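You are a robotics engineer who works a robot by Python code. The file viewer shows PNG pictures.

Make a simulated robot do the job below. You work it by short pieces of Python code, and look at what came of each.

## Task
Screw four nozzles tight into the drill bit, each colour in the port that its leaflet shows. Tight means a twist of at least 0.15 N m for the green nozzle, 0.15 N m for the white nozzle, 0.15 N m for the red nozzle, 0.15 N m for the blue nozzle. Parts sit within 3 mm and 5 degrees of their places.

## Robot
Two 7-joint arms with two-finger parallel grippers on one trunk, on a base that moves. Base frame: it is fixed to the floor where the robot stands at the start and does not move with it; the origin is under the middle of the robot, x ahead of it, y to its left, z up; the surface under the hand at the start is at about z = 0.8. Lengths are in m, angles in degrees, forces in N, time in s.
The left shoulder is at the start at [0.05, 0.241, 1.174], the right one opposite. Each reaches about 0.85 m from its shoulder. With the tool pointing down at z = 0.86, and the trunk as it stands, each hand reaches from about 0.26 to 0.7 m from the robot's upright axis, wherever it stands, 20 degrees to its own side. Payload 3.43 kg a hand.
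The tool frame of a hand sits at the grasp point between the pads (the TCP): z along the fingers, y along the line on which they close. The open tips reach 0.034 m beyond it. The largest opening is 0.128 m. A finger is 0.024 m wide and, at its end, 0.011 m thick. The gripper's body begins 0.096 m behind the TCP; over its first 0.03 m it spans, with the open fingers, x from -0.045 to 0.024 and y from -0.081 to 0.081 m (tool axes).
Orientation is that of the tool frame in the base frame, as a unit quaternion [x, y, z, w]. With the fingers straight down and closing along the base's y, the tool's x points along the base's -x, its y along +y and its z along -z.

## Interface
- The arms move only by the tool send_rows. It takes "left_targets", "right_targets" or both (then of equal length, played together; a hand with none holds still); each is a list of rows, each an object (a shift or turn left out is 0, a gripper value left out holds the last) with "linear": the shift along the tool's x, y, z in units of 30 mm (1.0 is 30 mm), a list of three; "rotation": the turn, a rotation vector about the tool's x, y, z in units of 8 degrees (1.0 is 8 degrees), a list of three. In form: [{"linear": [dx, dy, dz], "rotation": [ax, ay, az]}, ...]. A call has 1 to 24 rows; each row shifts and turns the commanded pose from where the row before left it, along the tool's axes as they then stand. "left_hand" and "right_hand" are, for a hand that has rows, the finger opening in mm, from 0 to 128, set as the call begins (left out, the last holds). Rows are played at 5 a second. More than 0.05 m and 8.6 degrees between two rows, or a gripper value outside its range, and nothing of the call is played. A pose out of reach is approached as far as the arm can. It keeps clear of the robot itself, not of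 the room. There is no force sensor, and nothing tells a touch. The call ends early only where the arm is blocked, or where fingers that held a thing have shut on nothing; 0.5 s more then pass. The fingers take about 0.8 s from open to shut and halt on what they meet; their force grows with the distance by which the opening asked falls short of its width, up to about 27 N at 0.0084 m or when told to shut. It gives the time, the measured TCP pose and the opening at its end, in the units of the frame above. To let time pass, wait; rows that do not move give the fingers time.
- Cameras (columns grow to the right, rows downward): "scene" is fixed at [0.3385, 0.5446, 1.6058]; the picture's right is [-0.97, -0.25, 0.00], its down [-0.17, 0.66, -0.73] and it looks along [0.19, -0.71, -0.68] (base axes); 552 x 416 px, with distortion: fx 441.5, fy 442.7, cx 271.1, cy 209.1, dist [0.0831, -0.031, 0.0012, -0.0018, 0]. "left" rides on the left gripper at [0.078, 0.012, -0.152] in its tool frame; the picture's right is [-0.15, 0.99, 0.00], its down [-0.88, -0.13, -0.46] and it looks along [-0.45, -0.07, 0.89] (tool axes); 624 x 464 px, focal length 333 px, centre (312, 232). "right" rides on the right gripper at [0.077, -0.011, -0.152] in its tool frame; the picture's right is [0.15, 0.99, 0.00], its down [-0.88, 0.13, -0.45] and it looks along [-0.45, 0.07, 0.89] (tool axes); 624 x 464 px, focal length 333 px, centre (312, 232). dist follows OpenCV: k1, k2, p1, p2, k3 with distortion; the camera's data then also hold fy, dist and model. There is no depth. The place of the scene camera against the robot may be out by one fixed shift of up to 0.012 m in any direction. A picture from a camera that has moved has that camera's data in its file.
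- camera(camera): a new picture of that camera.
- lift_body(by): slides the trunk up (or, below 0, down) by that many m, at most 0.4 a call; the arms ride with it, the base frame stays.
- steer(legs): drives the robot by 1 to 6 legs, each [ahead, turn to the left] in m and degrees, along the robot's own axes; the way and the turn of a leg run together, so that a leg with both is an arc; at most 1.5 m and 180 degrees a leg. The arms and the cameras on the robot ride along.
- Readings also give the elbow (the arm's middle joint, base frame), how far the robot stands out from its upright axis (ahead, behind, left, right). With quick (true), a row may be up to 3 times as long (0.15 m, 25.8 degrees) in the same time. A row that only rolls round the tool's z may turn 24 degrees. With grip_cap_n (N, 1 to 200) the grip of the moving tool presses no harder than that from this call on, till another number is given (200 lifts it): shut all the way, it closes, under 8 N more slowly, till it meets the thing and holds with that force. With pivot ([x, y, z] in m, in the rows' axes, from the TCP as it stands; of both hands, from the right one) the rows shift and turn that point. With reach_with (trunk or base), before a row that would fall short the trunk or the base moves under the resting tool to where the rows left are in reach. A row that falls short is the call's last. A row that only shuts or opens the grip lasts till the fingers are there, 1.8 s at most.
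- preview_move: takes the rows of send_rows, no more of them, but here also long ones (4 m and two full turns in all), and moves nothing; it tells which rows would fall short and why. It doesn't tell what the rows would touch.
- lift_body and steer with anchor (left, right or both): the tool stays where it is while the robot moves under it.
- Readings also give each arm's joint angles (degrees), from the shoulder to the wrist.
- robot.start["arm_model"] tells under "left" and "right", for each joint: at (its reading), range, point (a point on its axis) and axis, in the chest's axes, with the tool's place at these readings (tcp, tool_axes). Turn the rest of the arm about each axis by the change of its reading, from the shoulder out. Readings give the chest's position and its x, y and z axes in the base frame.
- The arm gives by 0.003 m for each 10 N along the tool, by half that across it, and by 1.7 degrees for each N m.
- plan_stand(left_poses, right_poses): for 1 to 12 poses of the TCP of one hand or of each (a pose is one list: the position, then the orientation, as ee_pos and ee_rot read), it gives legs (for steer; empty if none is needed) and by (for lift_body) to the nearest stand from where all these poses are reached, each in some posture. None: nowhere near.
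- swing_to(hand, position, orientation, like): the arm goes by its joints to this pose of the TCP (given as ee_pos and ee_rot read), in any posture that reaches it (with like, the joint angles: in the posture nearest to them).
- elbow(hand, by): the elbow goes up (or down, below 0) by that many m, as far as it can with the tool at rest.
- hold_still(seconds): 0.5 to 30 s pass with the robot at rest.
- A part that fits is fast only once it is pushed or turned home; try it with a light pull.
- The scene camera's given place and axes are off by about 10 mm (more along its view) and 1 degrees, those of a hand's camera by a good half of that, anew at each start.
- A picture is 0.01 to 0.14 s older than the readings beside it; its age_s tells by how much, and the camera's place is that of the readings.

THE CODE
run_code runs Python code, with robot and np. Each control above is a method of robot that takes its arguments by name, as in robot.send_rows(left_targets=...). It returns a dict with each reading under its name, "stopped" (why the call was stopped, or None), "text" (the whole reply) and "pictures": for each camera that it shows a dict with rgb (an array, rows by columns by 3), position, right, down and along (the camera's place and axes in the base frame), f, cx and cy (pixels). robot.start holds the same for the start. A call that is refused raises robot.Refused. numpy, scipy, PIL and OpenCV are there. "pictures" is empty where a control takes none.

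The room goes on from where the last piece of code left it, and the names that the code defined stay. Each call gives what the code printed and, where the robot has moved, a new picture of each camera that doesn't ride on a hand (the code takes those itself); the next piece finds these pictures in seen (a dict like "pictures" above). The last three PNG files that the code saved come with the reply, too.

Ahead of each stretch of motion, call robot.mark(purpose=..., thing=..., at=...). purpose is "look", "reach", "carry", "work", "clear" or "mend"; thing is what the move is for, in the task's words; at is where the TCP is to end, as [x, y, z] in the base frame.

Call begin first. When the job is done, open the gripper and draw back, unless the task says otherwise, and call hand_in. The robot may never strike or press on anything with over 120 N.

Request:
begin()

```text
The code runs in /workdir/runs/start0.
clock: 0.0
left_ee_pos: [0.394, 0.1949, 1.226]
left_ee_rot: [0.0, 1.0, 0.0, 0.0]
left_grip_width: 0.128
left_joint angles: [126.2, 39.2, -84.9, 92.2, -58.4, 115.2, -118.4]
left_elbow: [0.2514, 0.4212, 1.3218]
right_ee_pos: [0.4069, -0.1702, 1.1803]
right_ee_rot: [-0.001, 1.0, 0.001, 0.0]
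right_grip_width: 0.1283
right_joint angles: [113.1, 36.5, -75.0, 96.2, -66.3, 115.2, -112.3]
right_elbow: [0.2883, -0.41, 1.282]
trunk travel left (down, up): [-0.345, 0.056]
robot x, y, heading: [-0.0012, 0.0008, -0.2]
stands out: [0.452, 0.28, 0.486, 0.478]
chest position: [-0.0, -0.0012, 1.1746]
chest axes: [[1.0, 0.0, 0.0], [0.0, 1.0, 0.0], [0.0, 0.0, 1.0]]
at 0 s; pictures: scene
```

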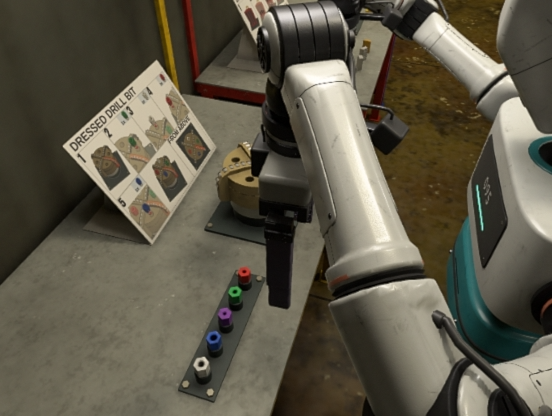

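```python
from PIL import Image
import json
print(robot.start.keys())
for k,v in robot.start.items():
    if k not in ('pictures',): print(k, v)
def save(p,name,scale=1):
    im=Image.fromarray(p['rgb'])
    if scale!=1: im=im.resize((int(im.width*scale),int(im.height*scale)),Image.LANCZOS)
    im.save(name)
P={}
for c in ['left','right','scene']:
    r=robot.camera(camera=c)
    p=r['pictures'][c]; P[c]=p
    print(c,{k:v for k,v in p.items() if k!='rgb'})
    save(p,c+'0.png',2)
```

```text
dict_keys(['stopped', 'text', 'clock', 'left_ee_pos', 'left_ee_rot', 'left_grip_width', 'left_joint angles', 'left_elbow', 'right_ee_pos', 'right_ee_rot', 'right_grip_width', 'right_joint angles', 'right_elbow', 'trunk travel left (down, up)', 'robot x, y, heading', 'stands out', 'chest position', 'chest axes', 'pictures', 'arm_model'])
stopped None
text clock: 0.0
left_ee_pos: [0.394, 0.1949, 1.226]
left_ee_rot: [0.0, 1.0, 0.0, 0.0]
left_grip_width: 0.128
left_joint angles: [126.2, 39.2, -84.9, 92.2, -58.4, 115.2, -118.4]
left_elbow: [0.2514, 0.4212, 1.3218]
right_ee_pos: [0.4069, -0.1702, 1.1803]
right_ee_rot: [-0.001, 1.0, 0.001, 0.0]
right_grip_width: 0.1283
right_joint angles: [113.1, 36.5, -75.0, 96.2, -66.3, 115.2, -112.3]
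right_elbow: [0.2883, -0.41, 1.282]
trunk travel left (down, up): [-0.345, 0.056]
robot x, y, heading: [-0.0012, 0.0008, -0.2]
stands out: [0.452, 0.28, 0.486, 0.478]
chest position: [-0.0, -0.0012, 1.1746]
chest axes: [[1.0, 0.0, 0.0], [0.0, 1.0, 0.0], [0.0, 0.0, 1.0]]
clock 0.0
left_ee_pos [0.394, 0.1949, 1.226]
left_ee_rot [0.0, 1.0, 0.0, 0.0]
left_grip_width 0.128
left_joint angles [126.2, 39.2, -84.9, 92.2, -58.4, 115.2, -118.4]
left_elbow [0.2514, 0.4212, 1.3218]
right_ee_pos [0.4069, -0.1702, 1.1803]
right_ee_rot [-0.001, 1.0, 0.001, 0.0]
right_grip_width 0.1283
right_joint angles [113.1, 36.5, -75.0, 96.2, -66.3, 115.2, -112.3]
right_elbow [0.2883, -0.41, 1.282]
trunk travel left (down, up) [-0.345, 0.056]
robot x, y, heading [-0.0012, 0.0008, -0.2]
stands out [0.452, 0.28, 0.486, 0.478]
chest position [-0.0, -0.0012, 1.1746]
chest axes [[1.0, 0.0, 0.0], [0.0, 1.0, 0.0], [0.0, 0.0, 1.0]]
arm_model {'left': {'at': [126.22, 39.17, -84.91, 92.21, -58.35, 115.16, -118.41], 'range': [[-66.0, 170.0], [-23.0, 147.0], [-147.0, 147.0], [2.0, 144.0], [-164.0, 164.0], [-115.0, 115.0], [-172.0, 172.0]], 'point': [[0.05, 0.1767, 0.0], [0.05, 0.2411, 0.0], [0.1082, 0.2999, 0.0426], [0.253, 0.4215, 0.1509], [0.3072, 0.3571, 0.2012], [0.395, 0.1947, 0.288], [0.395, 0.1947, 0.233]], 'axis': [[0.0, -1.0, 0.0], [-0.5909, 0.0, 0.8067], [-0.6255, -0.6316, -0.4581], [0.6338, -0.0688, -0.7705], [-0.4306, 0.7961, -0.4253], [0.8796, 0.4758, 0.0], [0.0, 0.0001, 1.0]], 'slides': [False, False, False, False, False, False, False], 'tcp': [0.3951, 0.1947, 0.052], 'tool_axes': [[-1.0, 0.0, 0.0], [0.0, 1.0, -0.0001], [0.0, -0.0001, -1.0]]}, 'right': {'at': [113.14, 36.47, -75.0, 96.25, -66.26, 115.16, -112.27], 'range': [[-66.0, 170.0], [-23.0, 147.0], [-147.0, 147.0], [2.0, 144.0], [-164.0, 164.0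], [-115.0, 115.0], [-172.0, 172.0]], 'point': [[0.05, -0.1768, 0.0], [0.05, -0.2412, 0.0], [0.1188, -0.2964, 0.0294], [0.2878, -0.4099, 0.1073], [0.3363, -0.3397, 0.1555], [0.4064, -0.169, 0.2425], [0.4064, -0.1689, 0.1875]], 'axis': [[0.0, -1.0, 0.0], [0.393, 0.0, -0.9195], [0.7394, -0.5944, 0.3161], [-0.5211, -0.2081, 0.8278], [0.3433, 0.8368, 0.4265], [-0.9251, 0.3797, -0.0005], [0.001, 0.0011, -1.0]], 'slides': [False, False, False, False, False, False, False], 'tcp': [0.4066, -0.1687, 0.0065], 'tool_axes': [[-1.0, 0.0009, -0.001], [0.0009, 1.0, 0.0011], [0.001, 0.0011, -1.0]]}}
left {'position': array([0.3177, 0.206 , 1.3787]), 'right': array([1.455e-01, 9.893e-01, 2.000e-04]), 'down': array([ 0.8806, -0.1296,  0.4559]), 'along': array([ 0.451 , -0.0661, -0.8901]), 'f': 332.6, 'cx': 312.0, 'cy': 232.0, 'age_s': 0.033}
right {'position': array([ 0.3296, -0.1805,  1.3322]), 'right': array([-1.443e-01,  9.895e-01, -4.000e-04]), 'down': array([0.8803, 0.1285, 0.4566]), 'along': array([ 0.4519,  0.0655, -0.8897]), 'f': 332.6, 'cx': 312.0, 'cy': 232.0, 'age_s': 0.034}
scene {'position': array([0.3385, 0.5446, 1.6058]), 'right': array([-0.9672, -0.2542,  0.    ]), 'down': array([-0.1731,  0.6585, -0.7324]), 'along': array([ 0.1862, -0.7084, -0.6808]), 'f': 441.5, 'cx': 271.1, 'cy': 209.1, 'fy': 442.7, 'dist': array([ 0.0831, -0.031 ,  0.0012, -0.0018,  0.    ]), 'model': 'radial', 'age_s': 0.031}
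at 0 s; pictures: left0.png, right0.png, scene0.png
```

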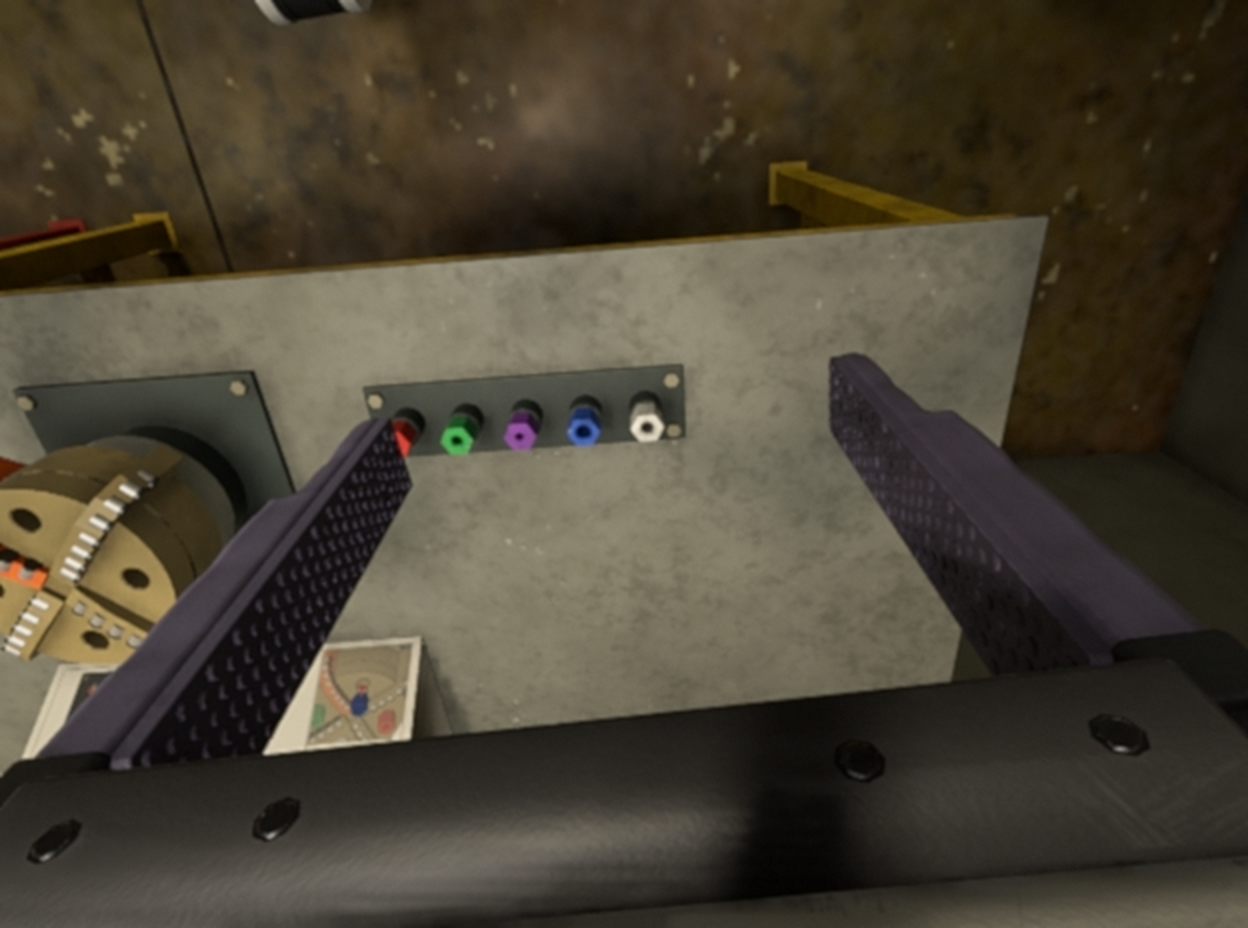

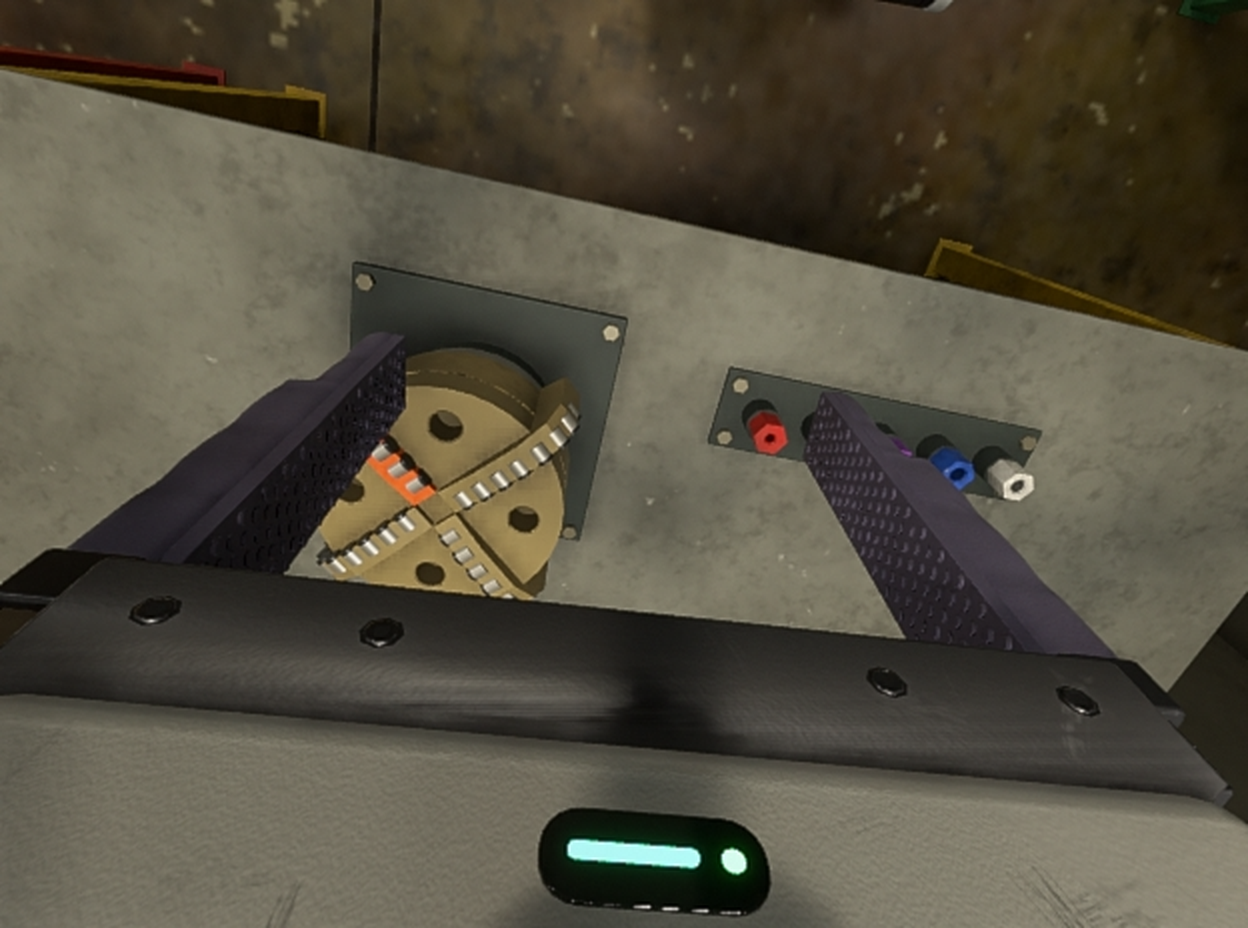

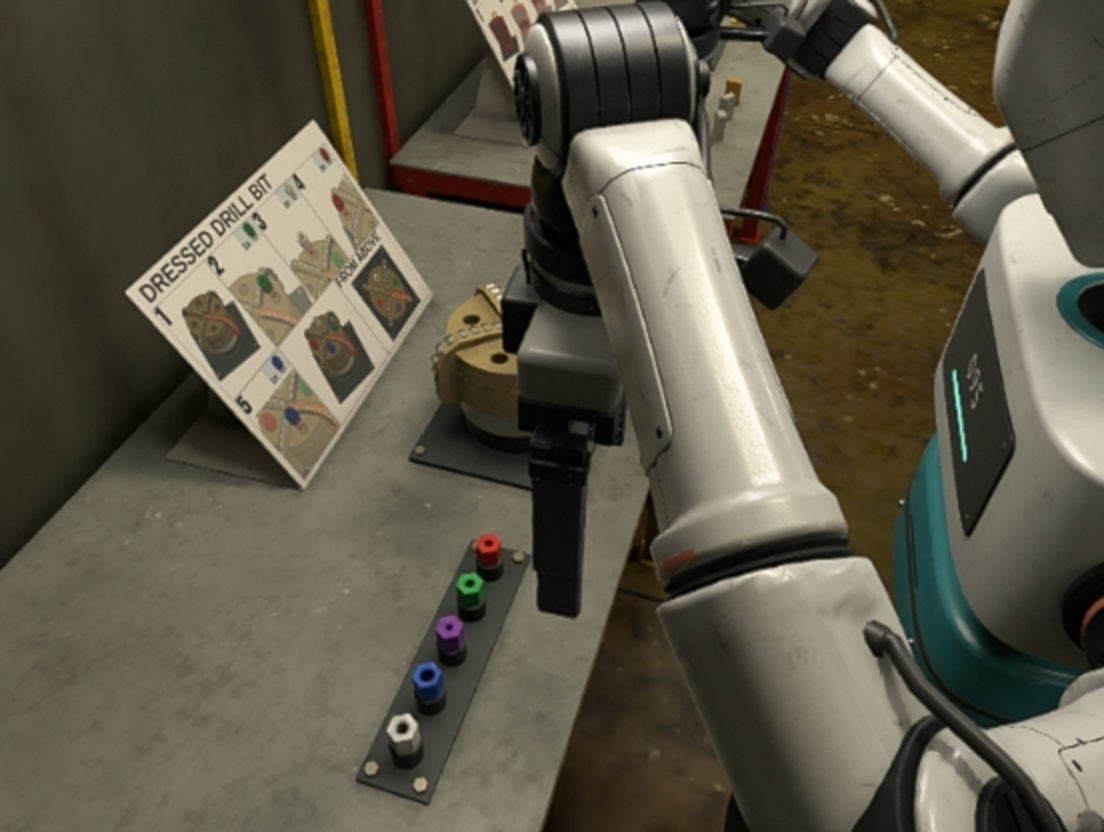

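```python
import cv2
def avg(c,n=8):
    ims=[]
    for i in range(n):
        p=robot.camera(camera=c)['pictures'][c]; ims.append(p['rgb'].astype(float))
    q=dict(p); q['rgb']=np.clip(np.mean(ims,0)+.5,0,255).astype(np.uint8); q['sd']=np.std(ims,0).mean()
    return q
S=avg('scene'); print(S['sd'])
src=np.float32([[127,292],[313,120],[433,297],[303,489]])/2
dst=np.float32([[0,0],[1400,0],[1400,1000],[0,1000]])
H=cv2.getPerspectiveTransform(src-0.25,dst)
Image.fromarray(cv2.warpPerspective(S['rgb'],H,(1400,1000),flags=cv2.INTER_LANCZOS4)).save('leaf.png')
def crop(p,box,name,s=6):
    im=Image.fromarray(p['rgb']).crop(box); im=im.resize((im.width*s,im.height*s),Image.BICUBIC); im.save(name)
L0=avg('left'); R0=avg('right')
crop(L0,(120,305,230,385),'l5.png',10)
```

```text
0.6895876688277962
at 0 s; pictures: leaf.png, l5.png
```

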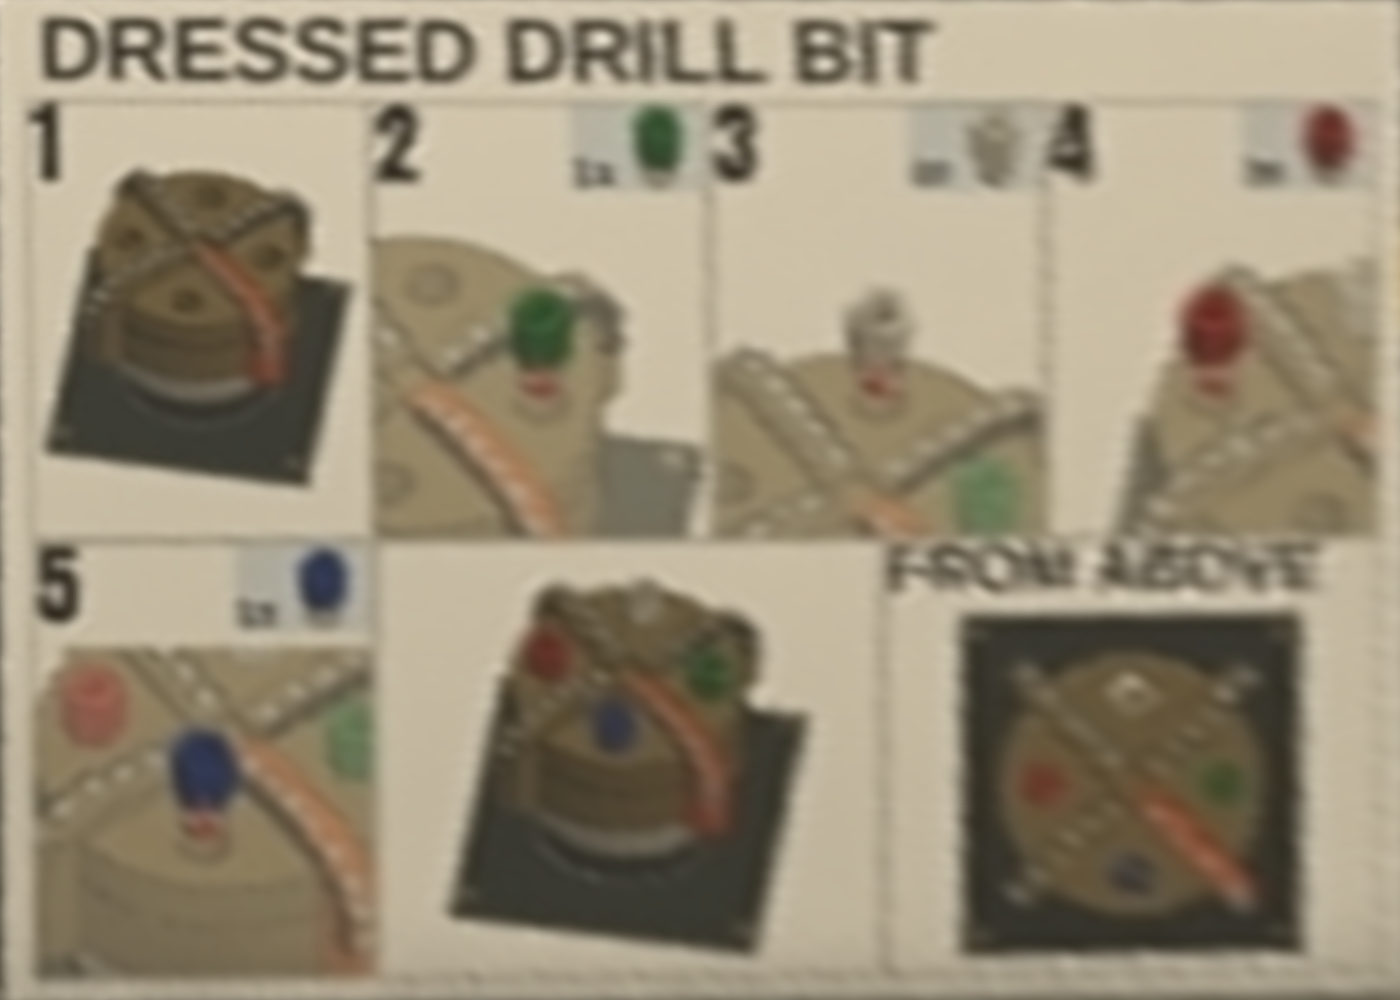

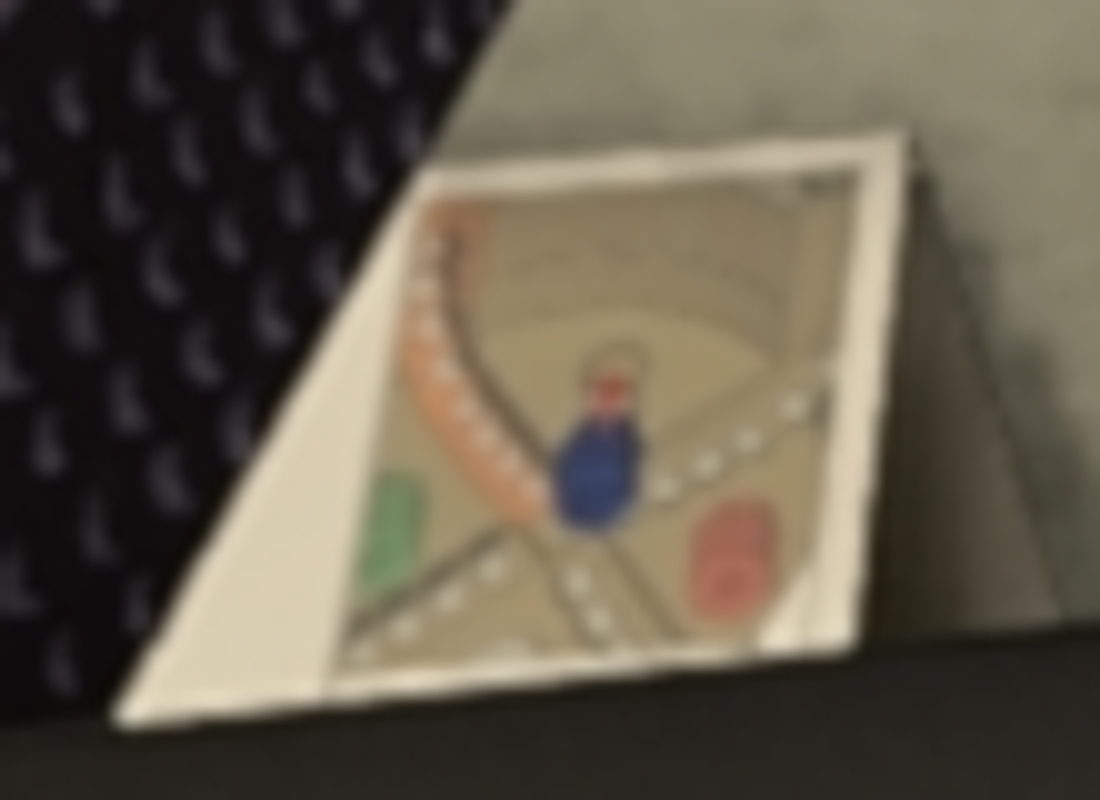

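```python
from PIL import ImageDraw
def crop(p,box,name=None,s=6,grid=10,pts=None):
    im=Image.fromarray(p['rgb']).crop(box); im=im.resize((im.width*s,im.height*s),Image.BICUBIC)
    d=ImageDraw.Draw(im)
    if grid:
        for x in range((box[0]//grid+1)*grid,box[2],grid):
            X=(x-box[0]+.5)*s; d.line([X,0,X,8],fill=(255,255,0)); d.text((X+2,8),str(x),fill=(255,255,0))
        for y in range((box[1]//grid+1)*grid,box[3],grid):
            Y=(y-box[1]+.5)*s; d.line([0,Y,8,Y],fill=(255,255,0)); d.text((10,Y-5),str(y),fill=(255,255,0))
    if pts is not None:
        for u,v in pts:
            X=(u-box[0]+.5)*s;Y=(v-box[1]+.5)*s; d.ellipse([X-1.5,Y-1.5,X+1.5,Y+1.5],fill=(0,255,255))
    if name: im.save(name)
    return im
crop(L0,(175,170,355,240),'a.png',8)
crop(R0,(150,120,325,310),'b.png',6)
crop(S,(170,255,275,410),'c.png',7)
```

```text
at 0 s; pictures: a.png, b.png, c.png
```

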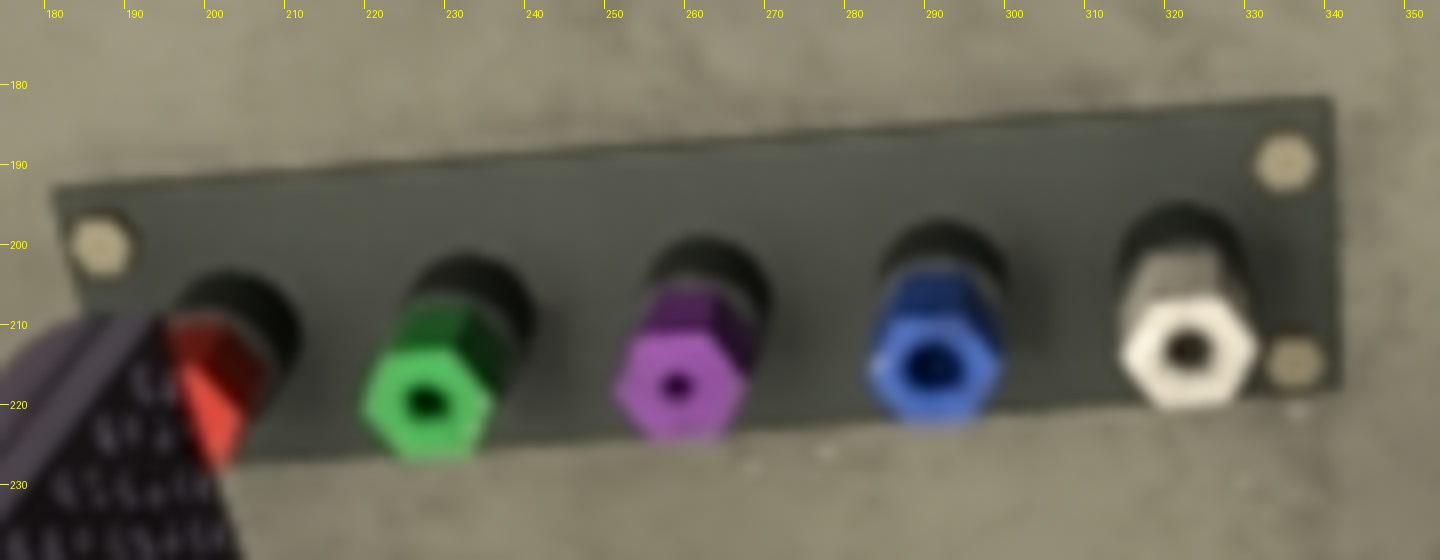

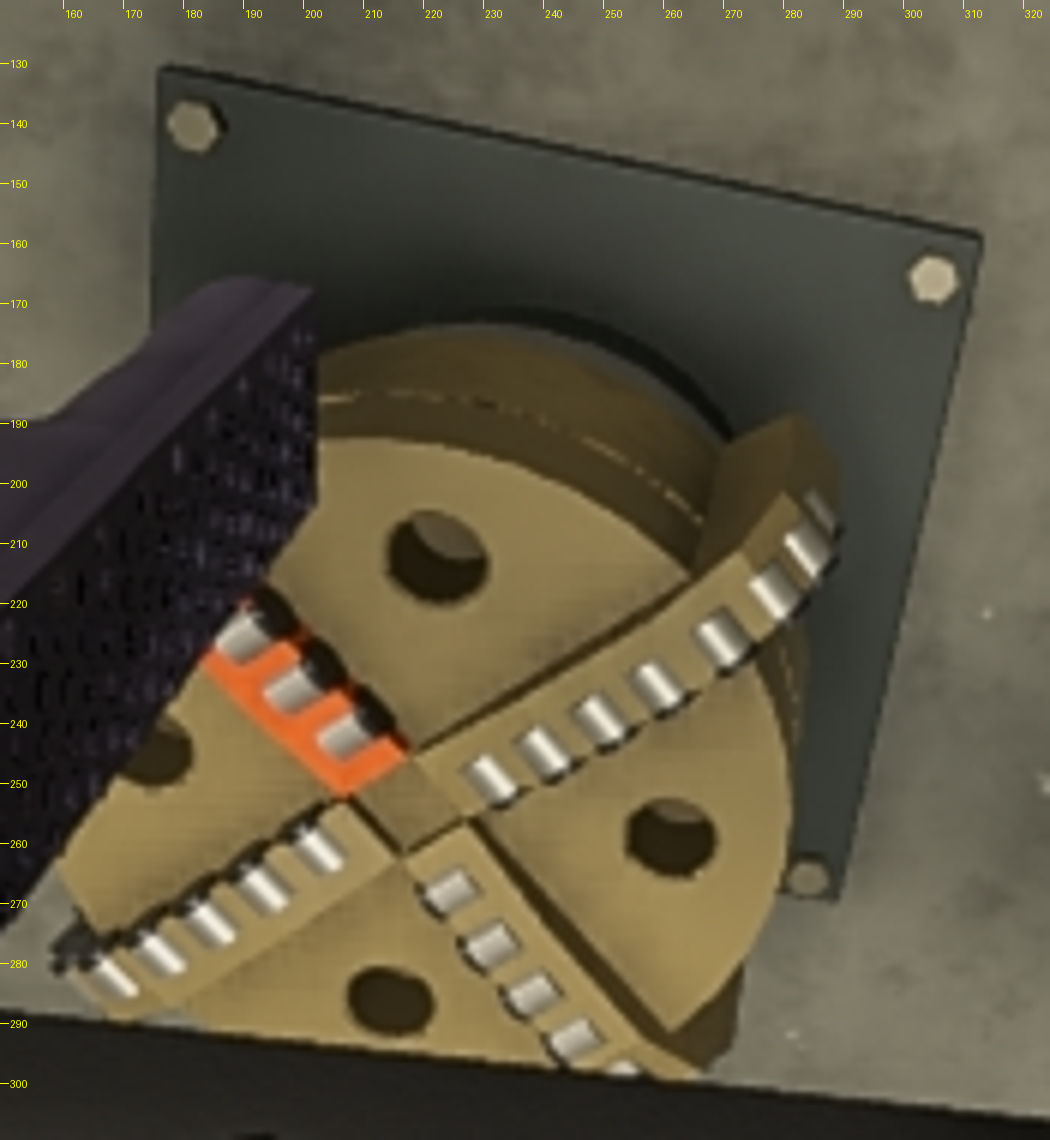

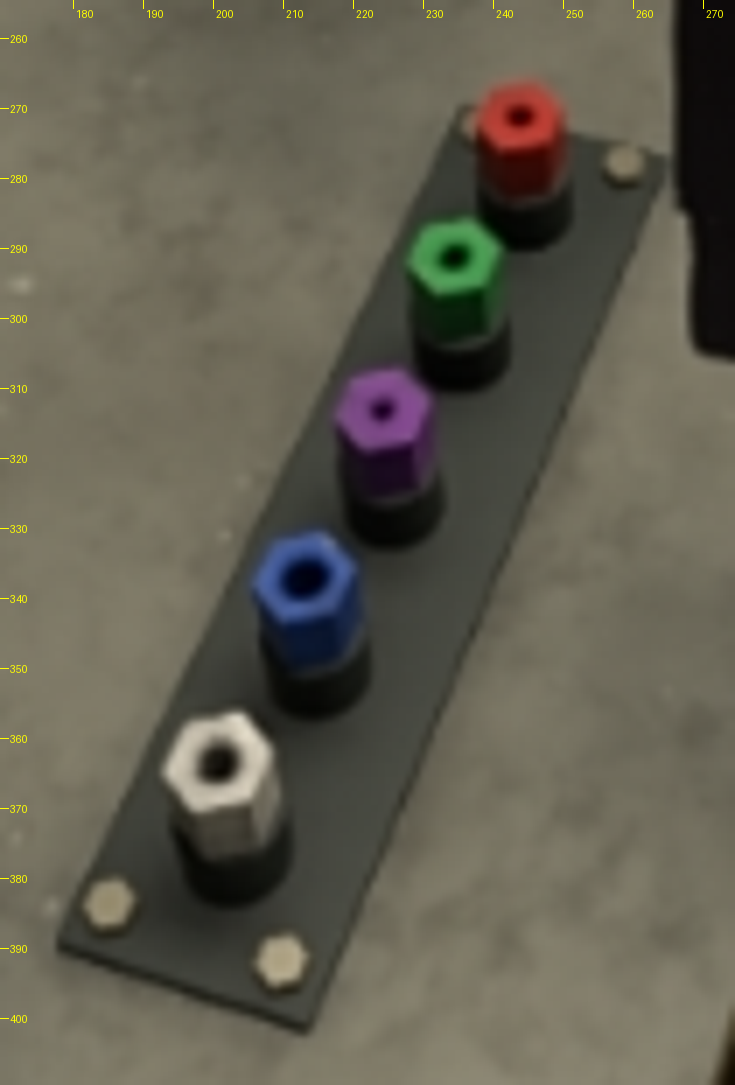

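```python
crop(L0,(0,175,150,345),'a.png',7)
crop(R0,(345,175,530,260),'b.png',8)
crop(S,(195,130,275,255),'c.png',8)
```

```text
at 0 s; pictures: a.png, b.png, c.png
```

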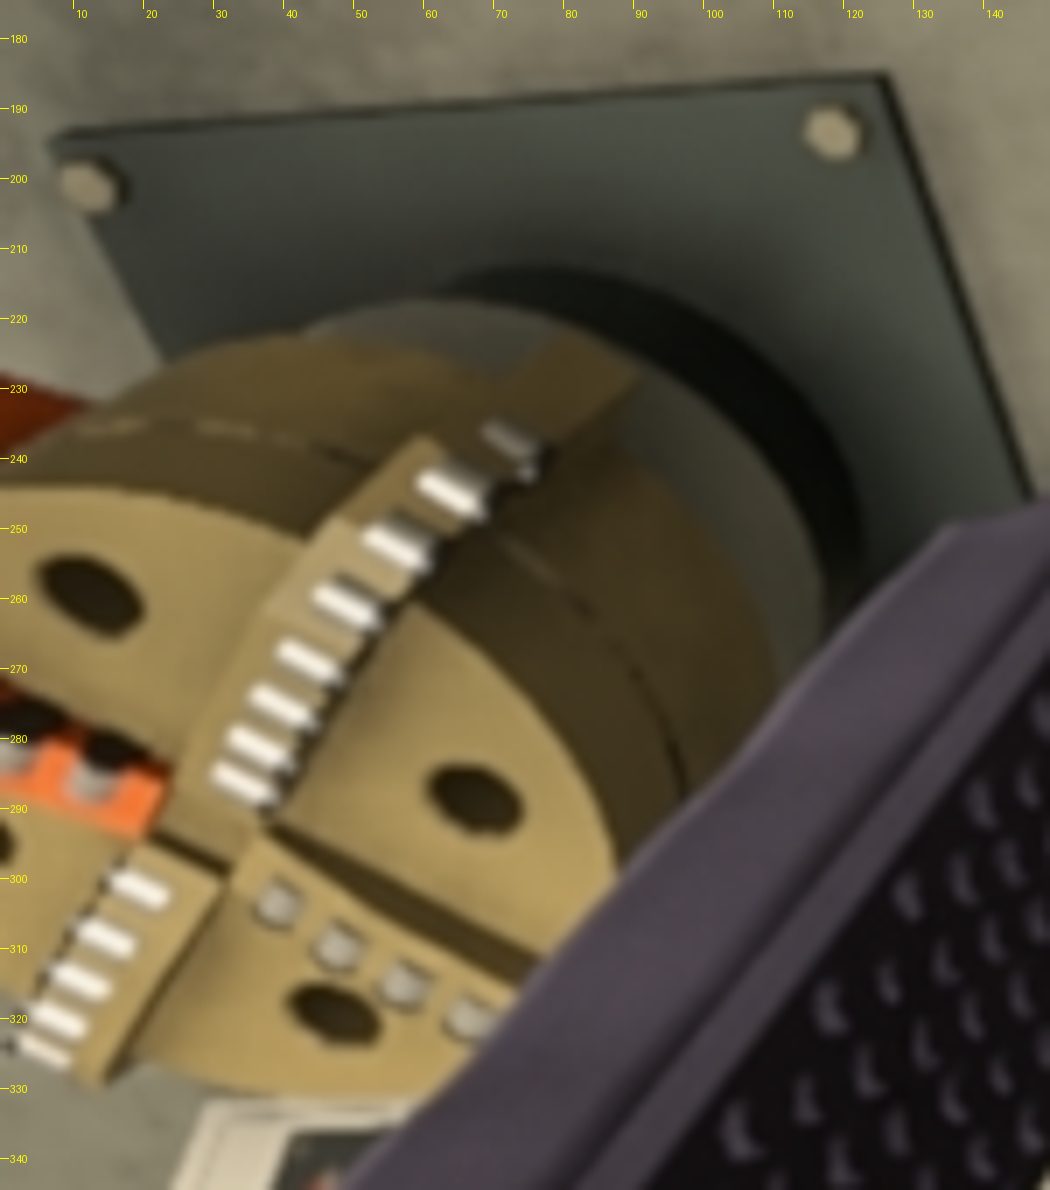

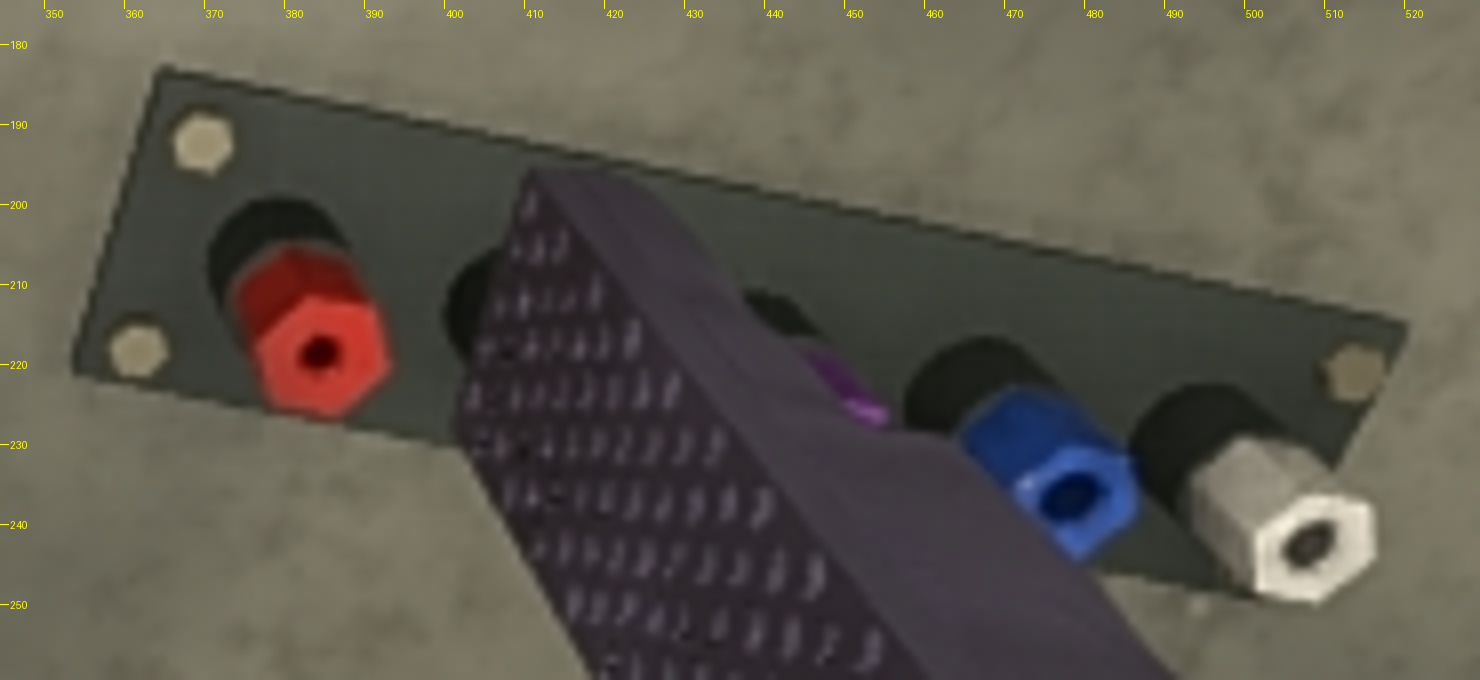

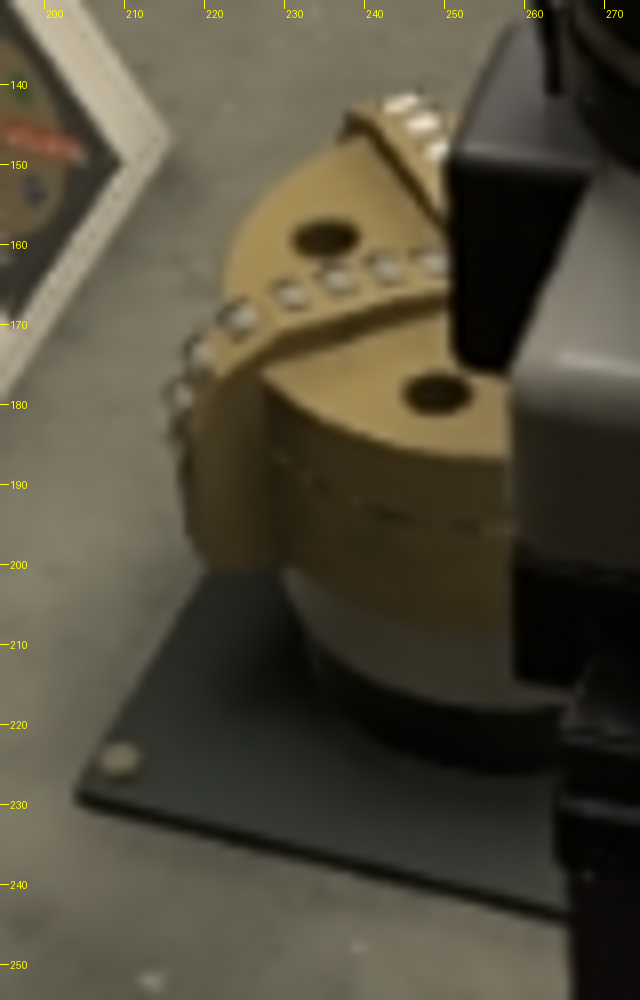

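```python
from scipy.spatial.transform import Rotation as Rot
from scipy.optimize import least_squares
np.set_printoptions(precision=4,suppress=True,linewidth=160)
VIEWS={'L0':('left',L0),'R0':('right',R0),'S':('scene',S)}
OBS=[]
def add(view,box,s,d,w=1.0):
    for k,(X,Y) in d.items(): OBS.append((view,k,np.array([box[0]+X/s-.5,box[1]+Y/s-.5]),w))
add('L0',(175,170),8,dict(green=(428,402),purple=(677,386),blue=(935,368),white=(1189,351),rb_nr=(101,246),rb_nl=(1285,162),rb_fl=(1295,363)))
add('L0',(0,175),7,dict(bb_nr=(88,186),bb_nl=(832,132),p_blue=(90,595),p_red=(475,801),p_white=(334,1016)))
add('R0',(150,120),6,dict(bb_nr=(194,125),bb_nl=(933,279),bb_fl=(808,877),p_blue=(437,557),p_red=(671,838),p_white=(390,1002)))
add('R0',(345,175),8,dict(rb_nr=(203,143),rb_nl=(1355,373),red=(320,354),blue=(1071,496),white=(1310,544)))
add('S',(170,255),7,dict(red=(520,117),green=(455,257),purple=(383,410),blue=(305,578),white=(218,763),rb_nr=(624,163),rb_nl=(281,961),rb_fl=(110,903)))
add('S',(195,130),8,dict(p_white=(325,238),p_red=(437,394),bb_fl=(119,759)))
CAL={c:np.zeros(6) for c in ['left','right','scene']}
def campose(c,p,cal=None):
    e=(cal or CAL)[c]
    R=np.array([p['right'],p['down'],p['along']]).T
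    U,_,Vt=np.linalg.svd(R); R=U@Vt
    return np.array(p['position'])+R@e[:3], R@Rot.from_rotvec(e[3:6]).as_matrix()
def proj(c,p,X,cal=None):
    o,R=campose(c,p,cal); q=(np.atleast_2d(X)-o)@R
    x=q[:,0]/q[:,2]; y=q[:,1]/q[:,2]
    if 'dist' in p:
        k1,k2,p1,p2,k3=p['dist']; r2=x*x+y*y; g=1+k1*r2+k2*r2**2+k3*r2**3
        x,y=x*g+2*p1*x*y+p2*(r2+2*x*x), y*g+p1*(r2+2*y*y)+2*p2*x*y
    out=np.stack([p['f']*x+p['cx']-.5,p.get('fy',p['f'])*y+p['cy']-.5],1)
    return out if np.ndim(X)>1 else out[0]
def ray(c,p,uv,cal=None):
    o,R=campose(c,p,cal); uv=np.atleast_2d(np.array(uv,float))+.5
    K=np.array([[p['f'],0,p['cx']],[0,p.get('fy',p['f']),p['cy']],[0,0,1]])
    xy=cv2.undistortPoints(uv.reshape(-1,1,2),K,np.array(p.get('dist',np.zeros(5)),float)).reshape(-1,2)
    d=np.c_[xy,np.ones(len(xy))]@R.T
    return o,d
def onz(c,p,uv,z):
    o,d=ray(c,p,uv); X=o+d*((z-o[2])/d[:,2])[:,None]
    return X if np.ndim(uv)>1 else X[0]
def bundle(verbose=True):
    global CAL,PT
    names=sorted({o[1] for o in OBS}); cams=['left','right','scene']
    x0=np.r_[np.concatenate([CAL[c] for c in cams]),np.concatenate([next(onz(*VIEWS[o[0]],o[2],0.85) for o in OBS if o[1]==n) for n in names])]
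    def un(x): return {c:x[6*i:6*i+6] for i,c in enumerate(cams)},{n:x[18+3*i:21+3*i] for i,n in enumerate(names)}
    def f(x):
        cal,pt=un(x); r=[]
        for v,k,uv,w in OBS: r+=list((proj(*VIEWS[v],pt[k],cal)-uv)/0.3*w)
        for c in cams:
            s=1 if c=='scene' else .55
            r+=list(cal[c][:3]/(0.007*s))+list(cal[c][3:]/np.radians(.7*s))
        for grp in (['green','purple','blue','white','red'],[n for n in names if n.startswith('p_')],[n for n in names if n.startswith('rb_')],[n for n in names if n.startswith('bb_')]):
            z=np.array([pt[n][2] for n in grp]); r+=list((z-z.mean())/0.0003)
        return np.array(r)
    s=least_squares(f,x0); CAL,PT=un(s.x)
    sd=np.sqrt(np.diag(np.linalg.inv(s.jac.T@s.jac))); _,sp=un(sd)
    if verbose:
        print('cost',s.cost,len(s.fun))
        for c in cams: print(c,CAL[c][:3]*1e3,np.degrees(CAL[c][3:]))
        for n in names: print(n,PT[n],sp[n]*1e3)
        for v,k,uv,w in OBS:
            e=proj(*VIEWS[v],PT[k])-uv
            if np.abs(e).max()>0.6: print('res',v,k,e)
bundle()
zt=PT['p_blue'][2]
print('p_green',onz('right',R0,[150+151/6-.5,120+752/6-.5],zt), PT['p_blue']+PT['p_white']-PT['p_red'])
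def c2(box,s,pts): return np.array(pts)/s+np.array(box)-.5
h=onz('left',L0,c2((175,170),8,[(1121,355),(1152,298),(1221,293),(1258,347),(1226,405),(1156,409)]),PT['white'][2]); print(h-h.mean(0), np.linalg.norm(h-h.mean(0),axis=1), np.degrees(np.arctan2(*(h-h.mean(0))[:,[1,0]].T)))
h=onz('right',R0,c2((150,120),6,[(386,552),(489,562),(432,510),(442,604)]),zt); print(np.linalg.norm(h[0]-h[1]),np.linalg.norm(h[2]-h[3]))
```

```text
cost 11.66688611342328 100
left [-0.0782 -4.0761  7.8654] [-0.3133  0.1845 -0.1166]
right [-0.2726  4.683  -6.9263] [0.1334 0.6235 0.48  ]
scene [ 2.969  -0.3759 -2.3057] [-0.4763  0.5061  0.2969]
bb_fl [ 0.6743 -0.1763  0.8131] [5.3403 4.316  6.7416]
bb_nl [ 0.4794 -0.163   0.8131] [3.8433 3.9916 6.722 ]
bb_nr [ 0.4658 -0.3578  0.8131] [4.0484 5.6781 6.7482]
blue [0.548  0.139  0.8525] [4.0682 3.0935 6.1807]
green [0.5405 0.0298 0.8526] [4.0248 3.1514 6.1883]
p_blue [ 0.5128 -0.2627  0.9562] [3.8589 4.6154 5.3047]
p_red [ 0.5749 -0.209   0.9561] [4.1984 4.2217 5.2993]
p_white [ 0.6286 -0.271   0.9561] [4.7172 4.8065 5.3253]
purple [0.5445 0.0839 0.8525] [4.0461 3.0702 6.1874]
rb_fl [0.578  0.2161 0.8091] [4.4597 3.4185 6.6461]
rb_nl [0.529  0.2194 0.809 ] [4.1123 3.3801 6.6494]
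rb_nr [ 0.5108 -0.0479  0.8091] [3.9646 3.3911 6.6353]
red [ 0.5372 -0.0251  0.8526] [4.0143 3.2509 6.1797]
white [0.5519 0.1935 0.8526] [4.1234 3.2417 6.1876]
p_green [ 0.5679 -0.3235  0.9562] [ 0.5664 -0.3247  0.9562]
[[-0.0013 -0.0144  0.    ]
 [-0.0134 -0.0062  0.    ]
 [-0.0124  0.0084  0.    ]
 [ 0.001   0.0147  0.    ]
 [ 0.0136  0.0063  0.    ]
 [ 0.0124 -0.0087  0.    ]] [0.0145 0.0147 0.015  0.0147 0.015  0.0152] [ -95.0587 -155.3159  146.0433   85.9141   24.7553  -35.1237]
0.021330098161022232 0.021456167956857262
at 0 s; pictures: none, as the robot has not moved
```

```python
def tri(obs):
    A=np.zeros((3,3));b=np.zeros(3)
    for v,uv in obs:
        o,d=ray(*VIEWS[v],uv); d=d[0]/np.linalg.norm(d[0]); M=np.eye(3)-np.outer(d,d); A+=M;b+=M@o
    X=np.linalg.solve(A,b); return X,[np.round(proj(*VIEWS[v],X)-np.array(uv).ravel(),1) for v,uv in obs]
print('edge',onz('left',L0,[(0,147),(260,127),(523,108)],0.8))
print('wheel',onz('left',L0,[(155,10)],0.08),onz('right',R0,[(460,3)],0.08))
print('legs',onz('left',L0,[(393,90)],0.0),onz('right',R0,[(155,55)],0.0))
print('leaflet',onz('scene',S,[(151,244),(216,148)],0.8))
print('blade top',tri([('L0',c2((0,175),7,(140,838))),('R0',c2((150,120),6,(343,797)))]),tri([('L0',c2((0,175),7,(166,782))),('R0',c2((150,120),6,(410,754)))]))
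print('cutter',tri([('L0',c2((0,175),7,(278,905))),('R0',c2((150,120),6,(450,890)))]))
print('head bottom', [proj('scene',S,PT['white']+np.array([0.001,0.0147,-h]))for h in (0,0.02,0.024,0.028)], c2((170,255),7,[(203,812),(205,855)]))
def Rd(psi): return Rot.from_euler('z',psi,degrees=True)*Rot.from_quat([0,1,0,0])
AM=robot.start['arm_model']
def fk(q,hand='right',full=False):
    m=AM[hand]; R=np.eye(3); t=np.zeros(3); pts=[]
    for i in range(7):
        a=np.array(m['axis'][i]); a/=np.linalg.norm(a); p=np.array(m['point'][i])
        pts.append(R@p+t)
        Ri=Rot.from_rotvec(a*np.radians(q[i]-m['at'][i])).as_matrix()
        t=t+R@(p-Ri@p); R=R@Ri
    out=(R@np.array(m['tcp'])+t, R@np.array(m['tool_axes']).T)
    return out+(pts,) if full else out
poses=[list(PT[k]+[0,0,0.016])+list(Rd(-34).as_quat()) for k in ['green','white','red','blue']]
PT['p_green']=PT['p_blue']+PT['p_white']-PT['p_red']
poses+=[list(PT[k]+[0,0,0.07])+list(Rd(0).as_quat()) for k in ['p_green','p_white','p_red','p_blue']]
print(robot.plan_stand(right_poses=[[float(x) for x in p] for p in poses]))
def mkrows(p0,R0_,poses):
    rows=[];p=np.array(p0,float);R=R0_
    for p1,R1 in poses:
        rows.append({'linear':[float(x) for x in R.inv().apply(np.array(p1)-p)/0.03],'rotation':[float(x) for x in np.degrees((R.inv()*R1).as_rotvec())/8]})
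        p=np.array(p1,float);R=R1
    return rows
p0=np.array(robot.start['right_ee_pos']);Rr=Rot.from_quat(robot.start['right_ee_rot'])
for th in (20,26):
    B=Rot.from_euler('z',-th,degrees=True)
    for k in ['green','white','blue']:
        seq=[(PT[k]+[0,0,0.1],Rd(-34)),(PT[k]+[0,0,0.016],Rd(-34)),(PT[k]+[0,0,0.2],Rd(-34)),(PT['p_'+k]+[0,0,0.1],Rd(10)),(PT['p_'+k]+[0,0,0.05],Rd(10))]+[(PT['p_'+k]+[0,0,0.05],Rd(10-a)) for a in (100,200,280,300,320,340)]
        r=robot.preview_move(right_targets=mkrows(p0,Rr,[(B.apply(p),B*R) for p,R in seq]))
        print(th,k,r['text'])
print(r.keys())
```

```text
edge [[ 0.3742 -0.3366  0.8   ]
 [ 0.405   0.1083  0.8   ]
 [ 0.4365  0.5363  0.8   ]]
wheel [[ 0.1066 -0.2739  0.08  ]] [[0.0975 0.2777 0.08  ]]
legs [[0.4662 0.5007 0.    ]] [[ 0.3856 -0.715   0.    ]]
leaflet [[ 0.7941 -0.0906  0.8   ]
 [ 0.7733 -0.5067  0.8   ]]
blade top (array([ 0.5704, -0.2805,  0.9617]), [array([-0., -0.]), array([-0.,  0.])]) (array([ 0.5568, -0.266 ,  0.9625]), [array([0. , 0.1]), array([ 0. , -0.1])])
cutter (array([ 0.5894, -0.2561,  0.9653]), [array([ 0. , -0.2]), array([-0. ,  0.2])])
head bottom [array([197.066, 371.06 ]), array([198.2402, 376.472 ]), array([198.4703, 377.5334]), array([198.6988, 378.5881])] [[198.5    370.5   ]
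 [198.7857 376.6429]]
{'stopped': None, 'text': 'legs: [[0.0, 45.0], [0.2121, 0.0], [0.0, -45.0]]\nby: 0.0', 'legs': [[0.0, 45.0], [0.2121, 0.0], [0.0, -45.0]], 'by': 0.0, 'pictures': {}}
20 green right hand would fall short: row 11 (row 11: joint 7 at its end (1 is at the shoulder); short by 0.0 m and 10.0 degrees; another posture of the arm reaches the last pose; with reach_with the robot looks for a place from which the rows are in reach)
20 white right hand would fall short: row 11 (row 11: joint 3, 7 at its end (1 is at the shoulder); short by 0.002 m and 4.0 degrees; another posture of the arm reaches the last pose; with reach_with the robot looks for a place from which the rows are in reach)
20 blue right hand would fall short: row 10, 11 (row 10: joint 7 at its end (1 is at the shoulder); short by 0.0 m and 5.0 degrees; another posture of the arm reaches the last pose; with reach_with the robot looks for a place from which the rows are in reach)
26 green right hand would fall short: row 11 (row 11: joint 7 at its end (1 is at the shoulder); short by 0.001 m and 10.0 degrees; another posture of the arm reaches the last pose; with reach_with the robot looks for a place from which the rows are in reach)
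26 white right hand would fall short: row 11 (row 11: joint 3, 7 at its end (1 is at the shoulder); short by 0.001 m and 8.0 degrees; another posture of the arm reaches the last pose; with reach_with the robot looks for a place from which the rows are in reach)
26 blue right hand would fall short: row 10 (row 10: joint 7 at its end (1 is at the shoulder); short by 0.001 m and 6.0 degrees; another posture of the arm reaches the last pose; with reach_with the robot looks for a place from which the rows are in reach)
dict_keys(['stopped', 'text', 'right hand would fall short', 'pictures'])
at 0 s; pictures: scene
```

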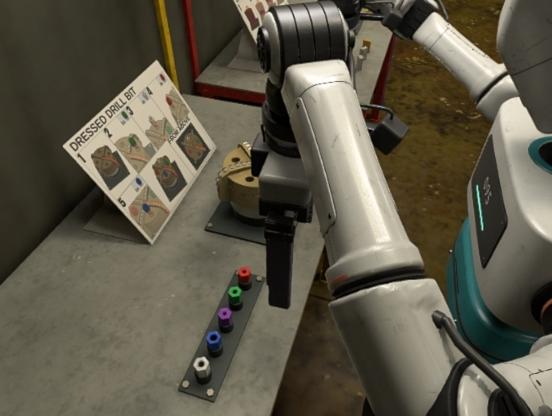

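```python
def fl(v): return [float(x) for x in v]
robot.mark(purpose='reach',thing='green nozzle',at=fl(PT['green']+[0,0,0.02]))
r=robot.steer(legs=[[0,24]]); print(r['text'])
LAST=r
R1=avg('right'); L1=avg('left'); S1=avg('scene')
print({k:v for k,v in R1.items() if k!='rgb'})
save(R1,'a.png',2); save(L1,'b.png',2); save(S1,'c.png',2)
```

```text
clock: 1.7
left_ee_pos: [0.2838, 0.3374, 1.2264]
left_ee_rot: [-0.206, 0.978, -0.001, -0.001]
left_grip_width: 0.128
left_joint angles: [126.2, 39.2, -84.9, 92.1, -58.4, 115.2, -118.5]
left_elbow: [0.0613, 0.4888, 1.3257]
right_ee_pos: [0.4404, 0.0091, 1.1809]
right_ee_rot: [-0.206, 0.978, 0.002, 0.0]
right_grip_width: 0.1283
right_joint angles: [113.1, 36.4, -75.0, 96.2, -66.3, 115.2, -112.3]
right_elbow: [0.43, -0.258, 1.2829]
trunk travel left (down, up): [-0.345, 0.056]
robot x, y, heading: [0.0009, 0.0011, 23.8]
stands out: [0.452, 0.28, 0.486, 0.478]
chest position: [0.0002, -0.0016, 1.1746]
chest axes: [[0.9145, 0.4046, 0.0], [-0.4046, 0.9145, 0.0005], [0.0002, -0.0004, 1.0]]
{'position': array([ 0.3739, -0.0315,  1.3333]), 'right': array([-0.5346,  0.8451,  0.0004]), 'down': array([0.752 , 0.4754, 0.4565]), 'along': array([ 0.3856,  0.2444, -0.8897]), 'f': 332.6, 'cx': 312.0, 'cy': 232.0, 'age_s': 0.037, 'sd': np.float64(3.3327555118244416)}
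at 2 s; pictures: scene, a.png, b.png, c.png
```

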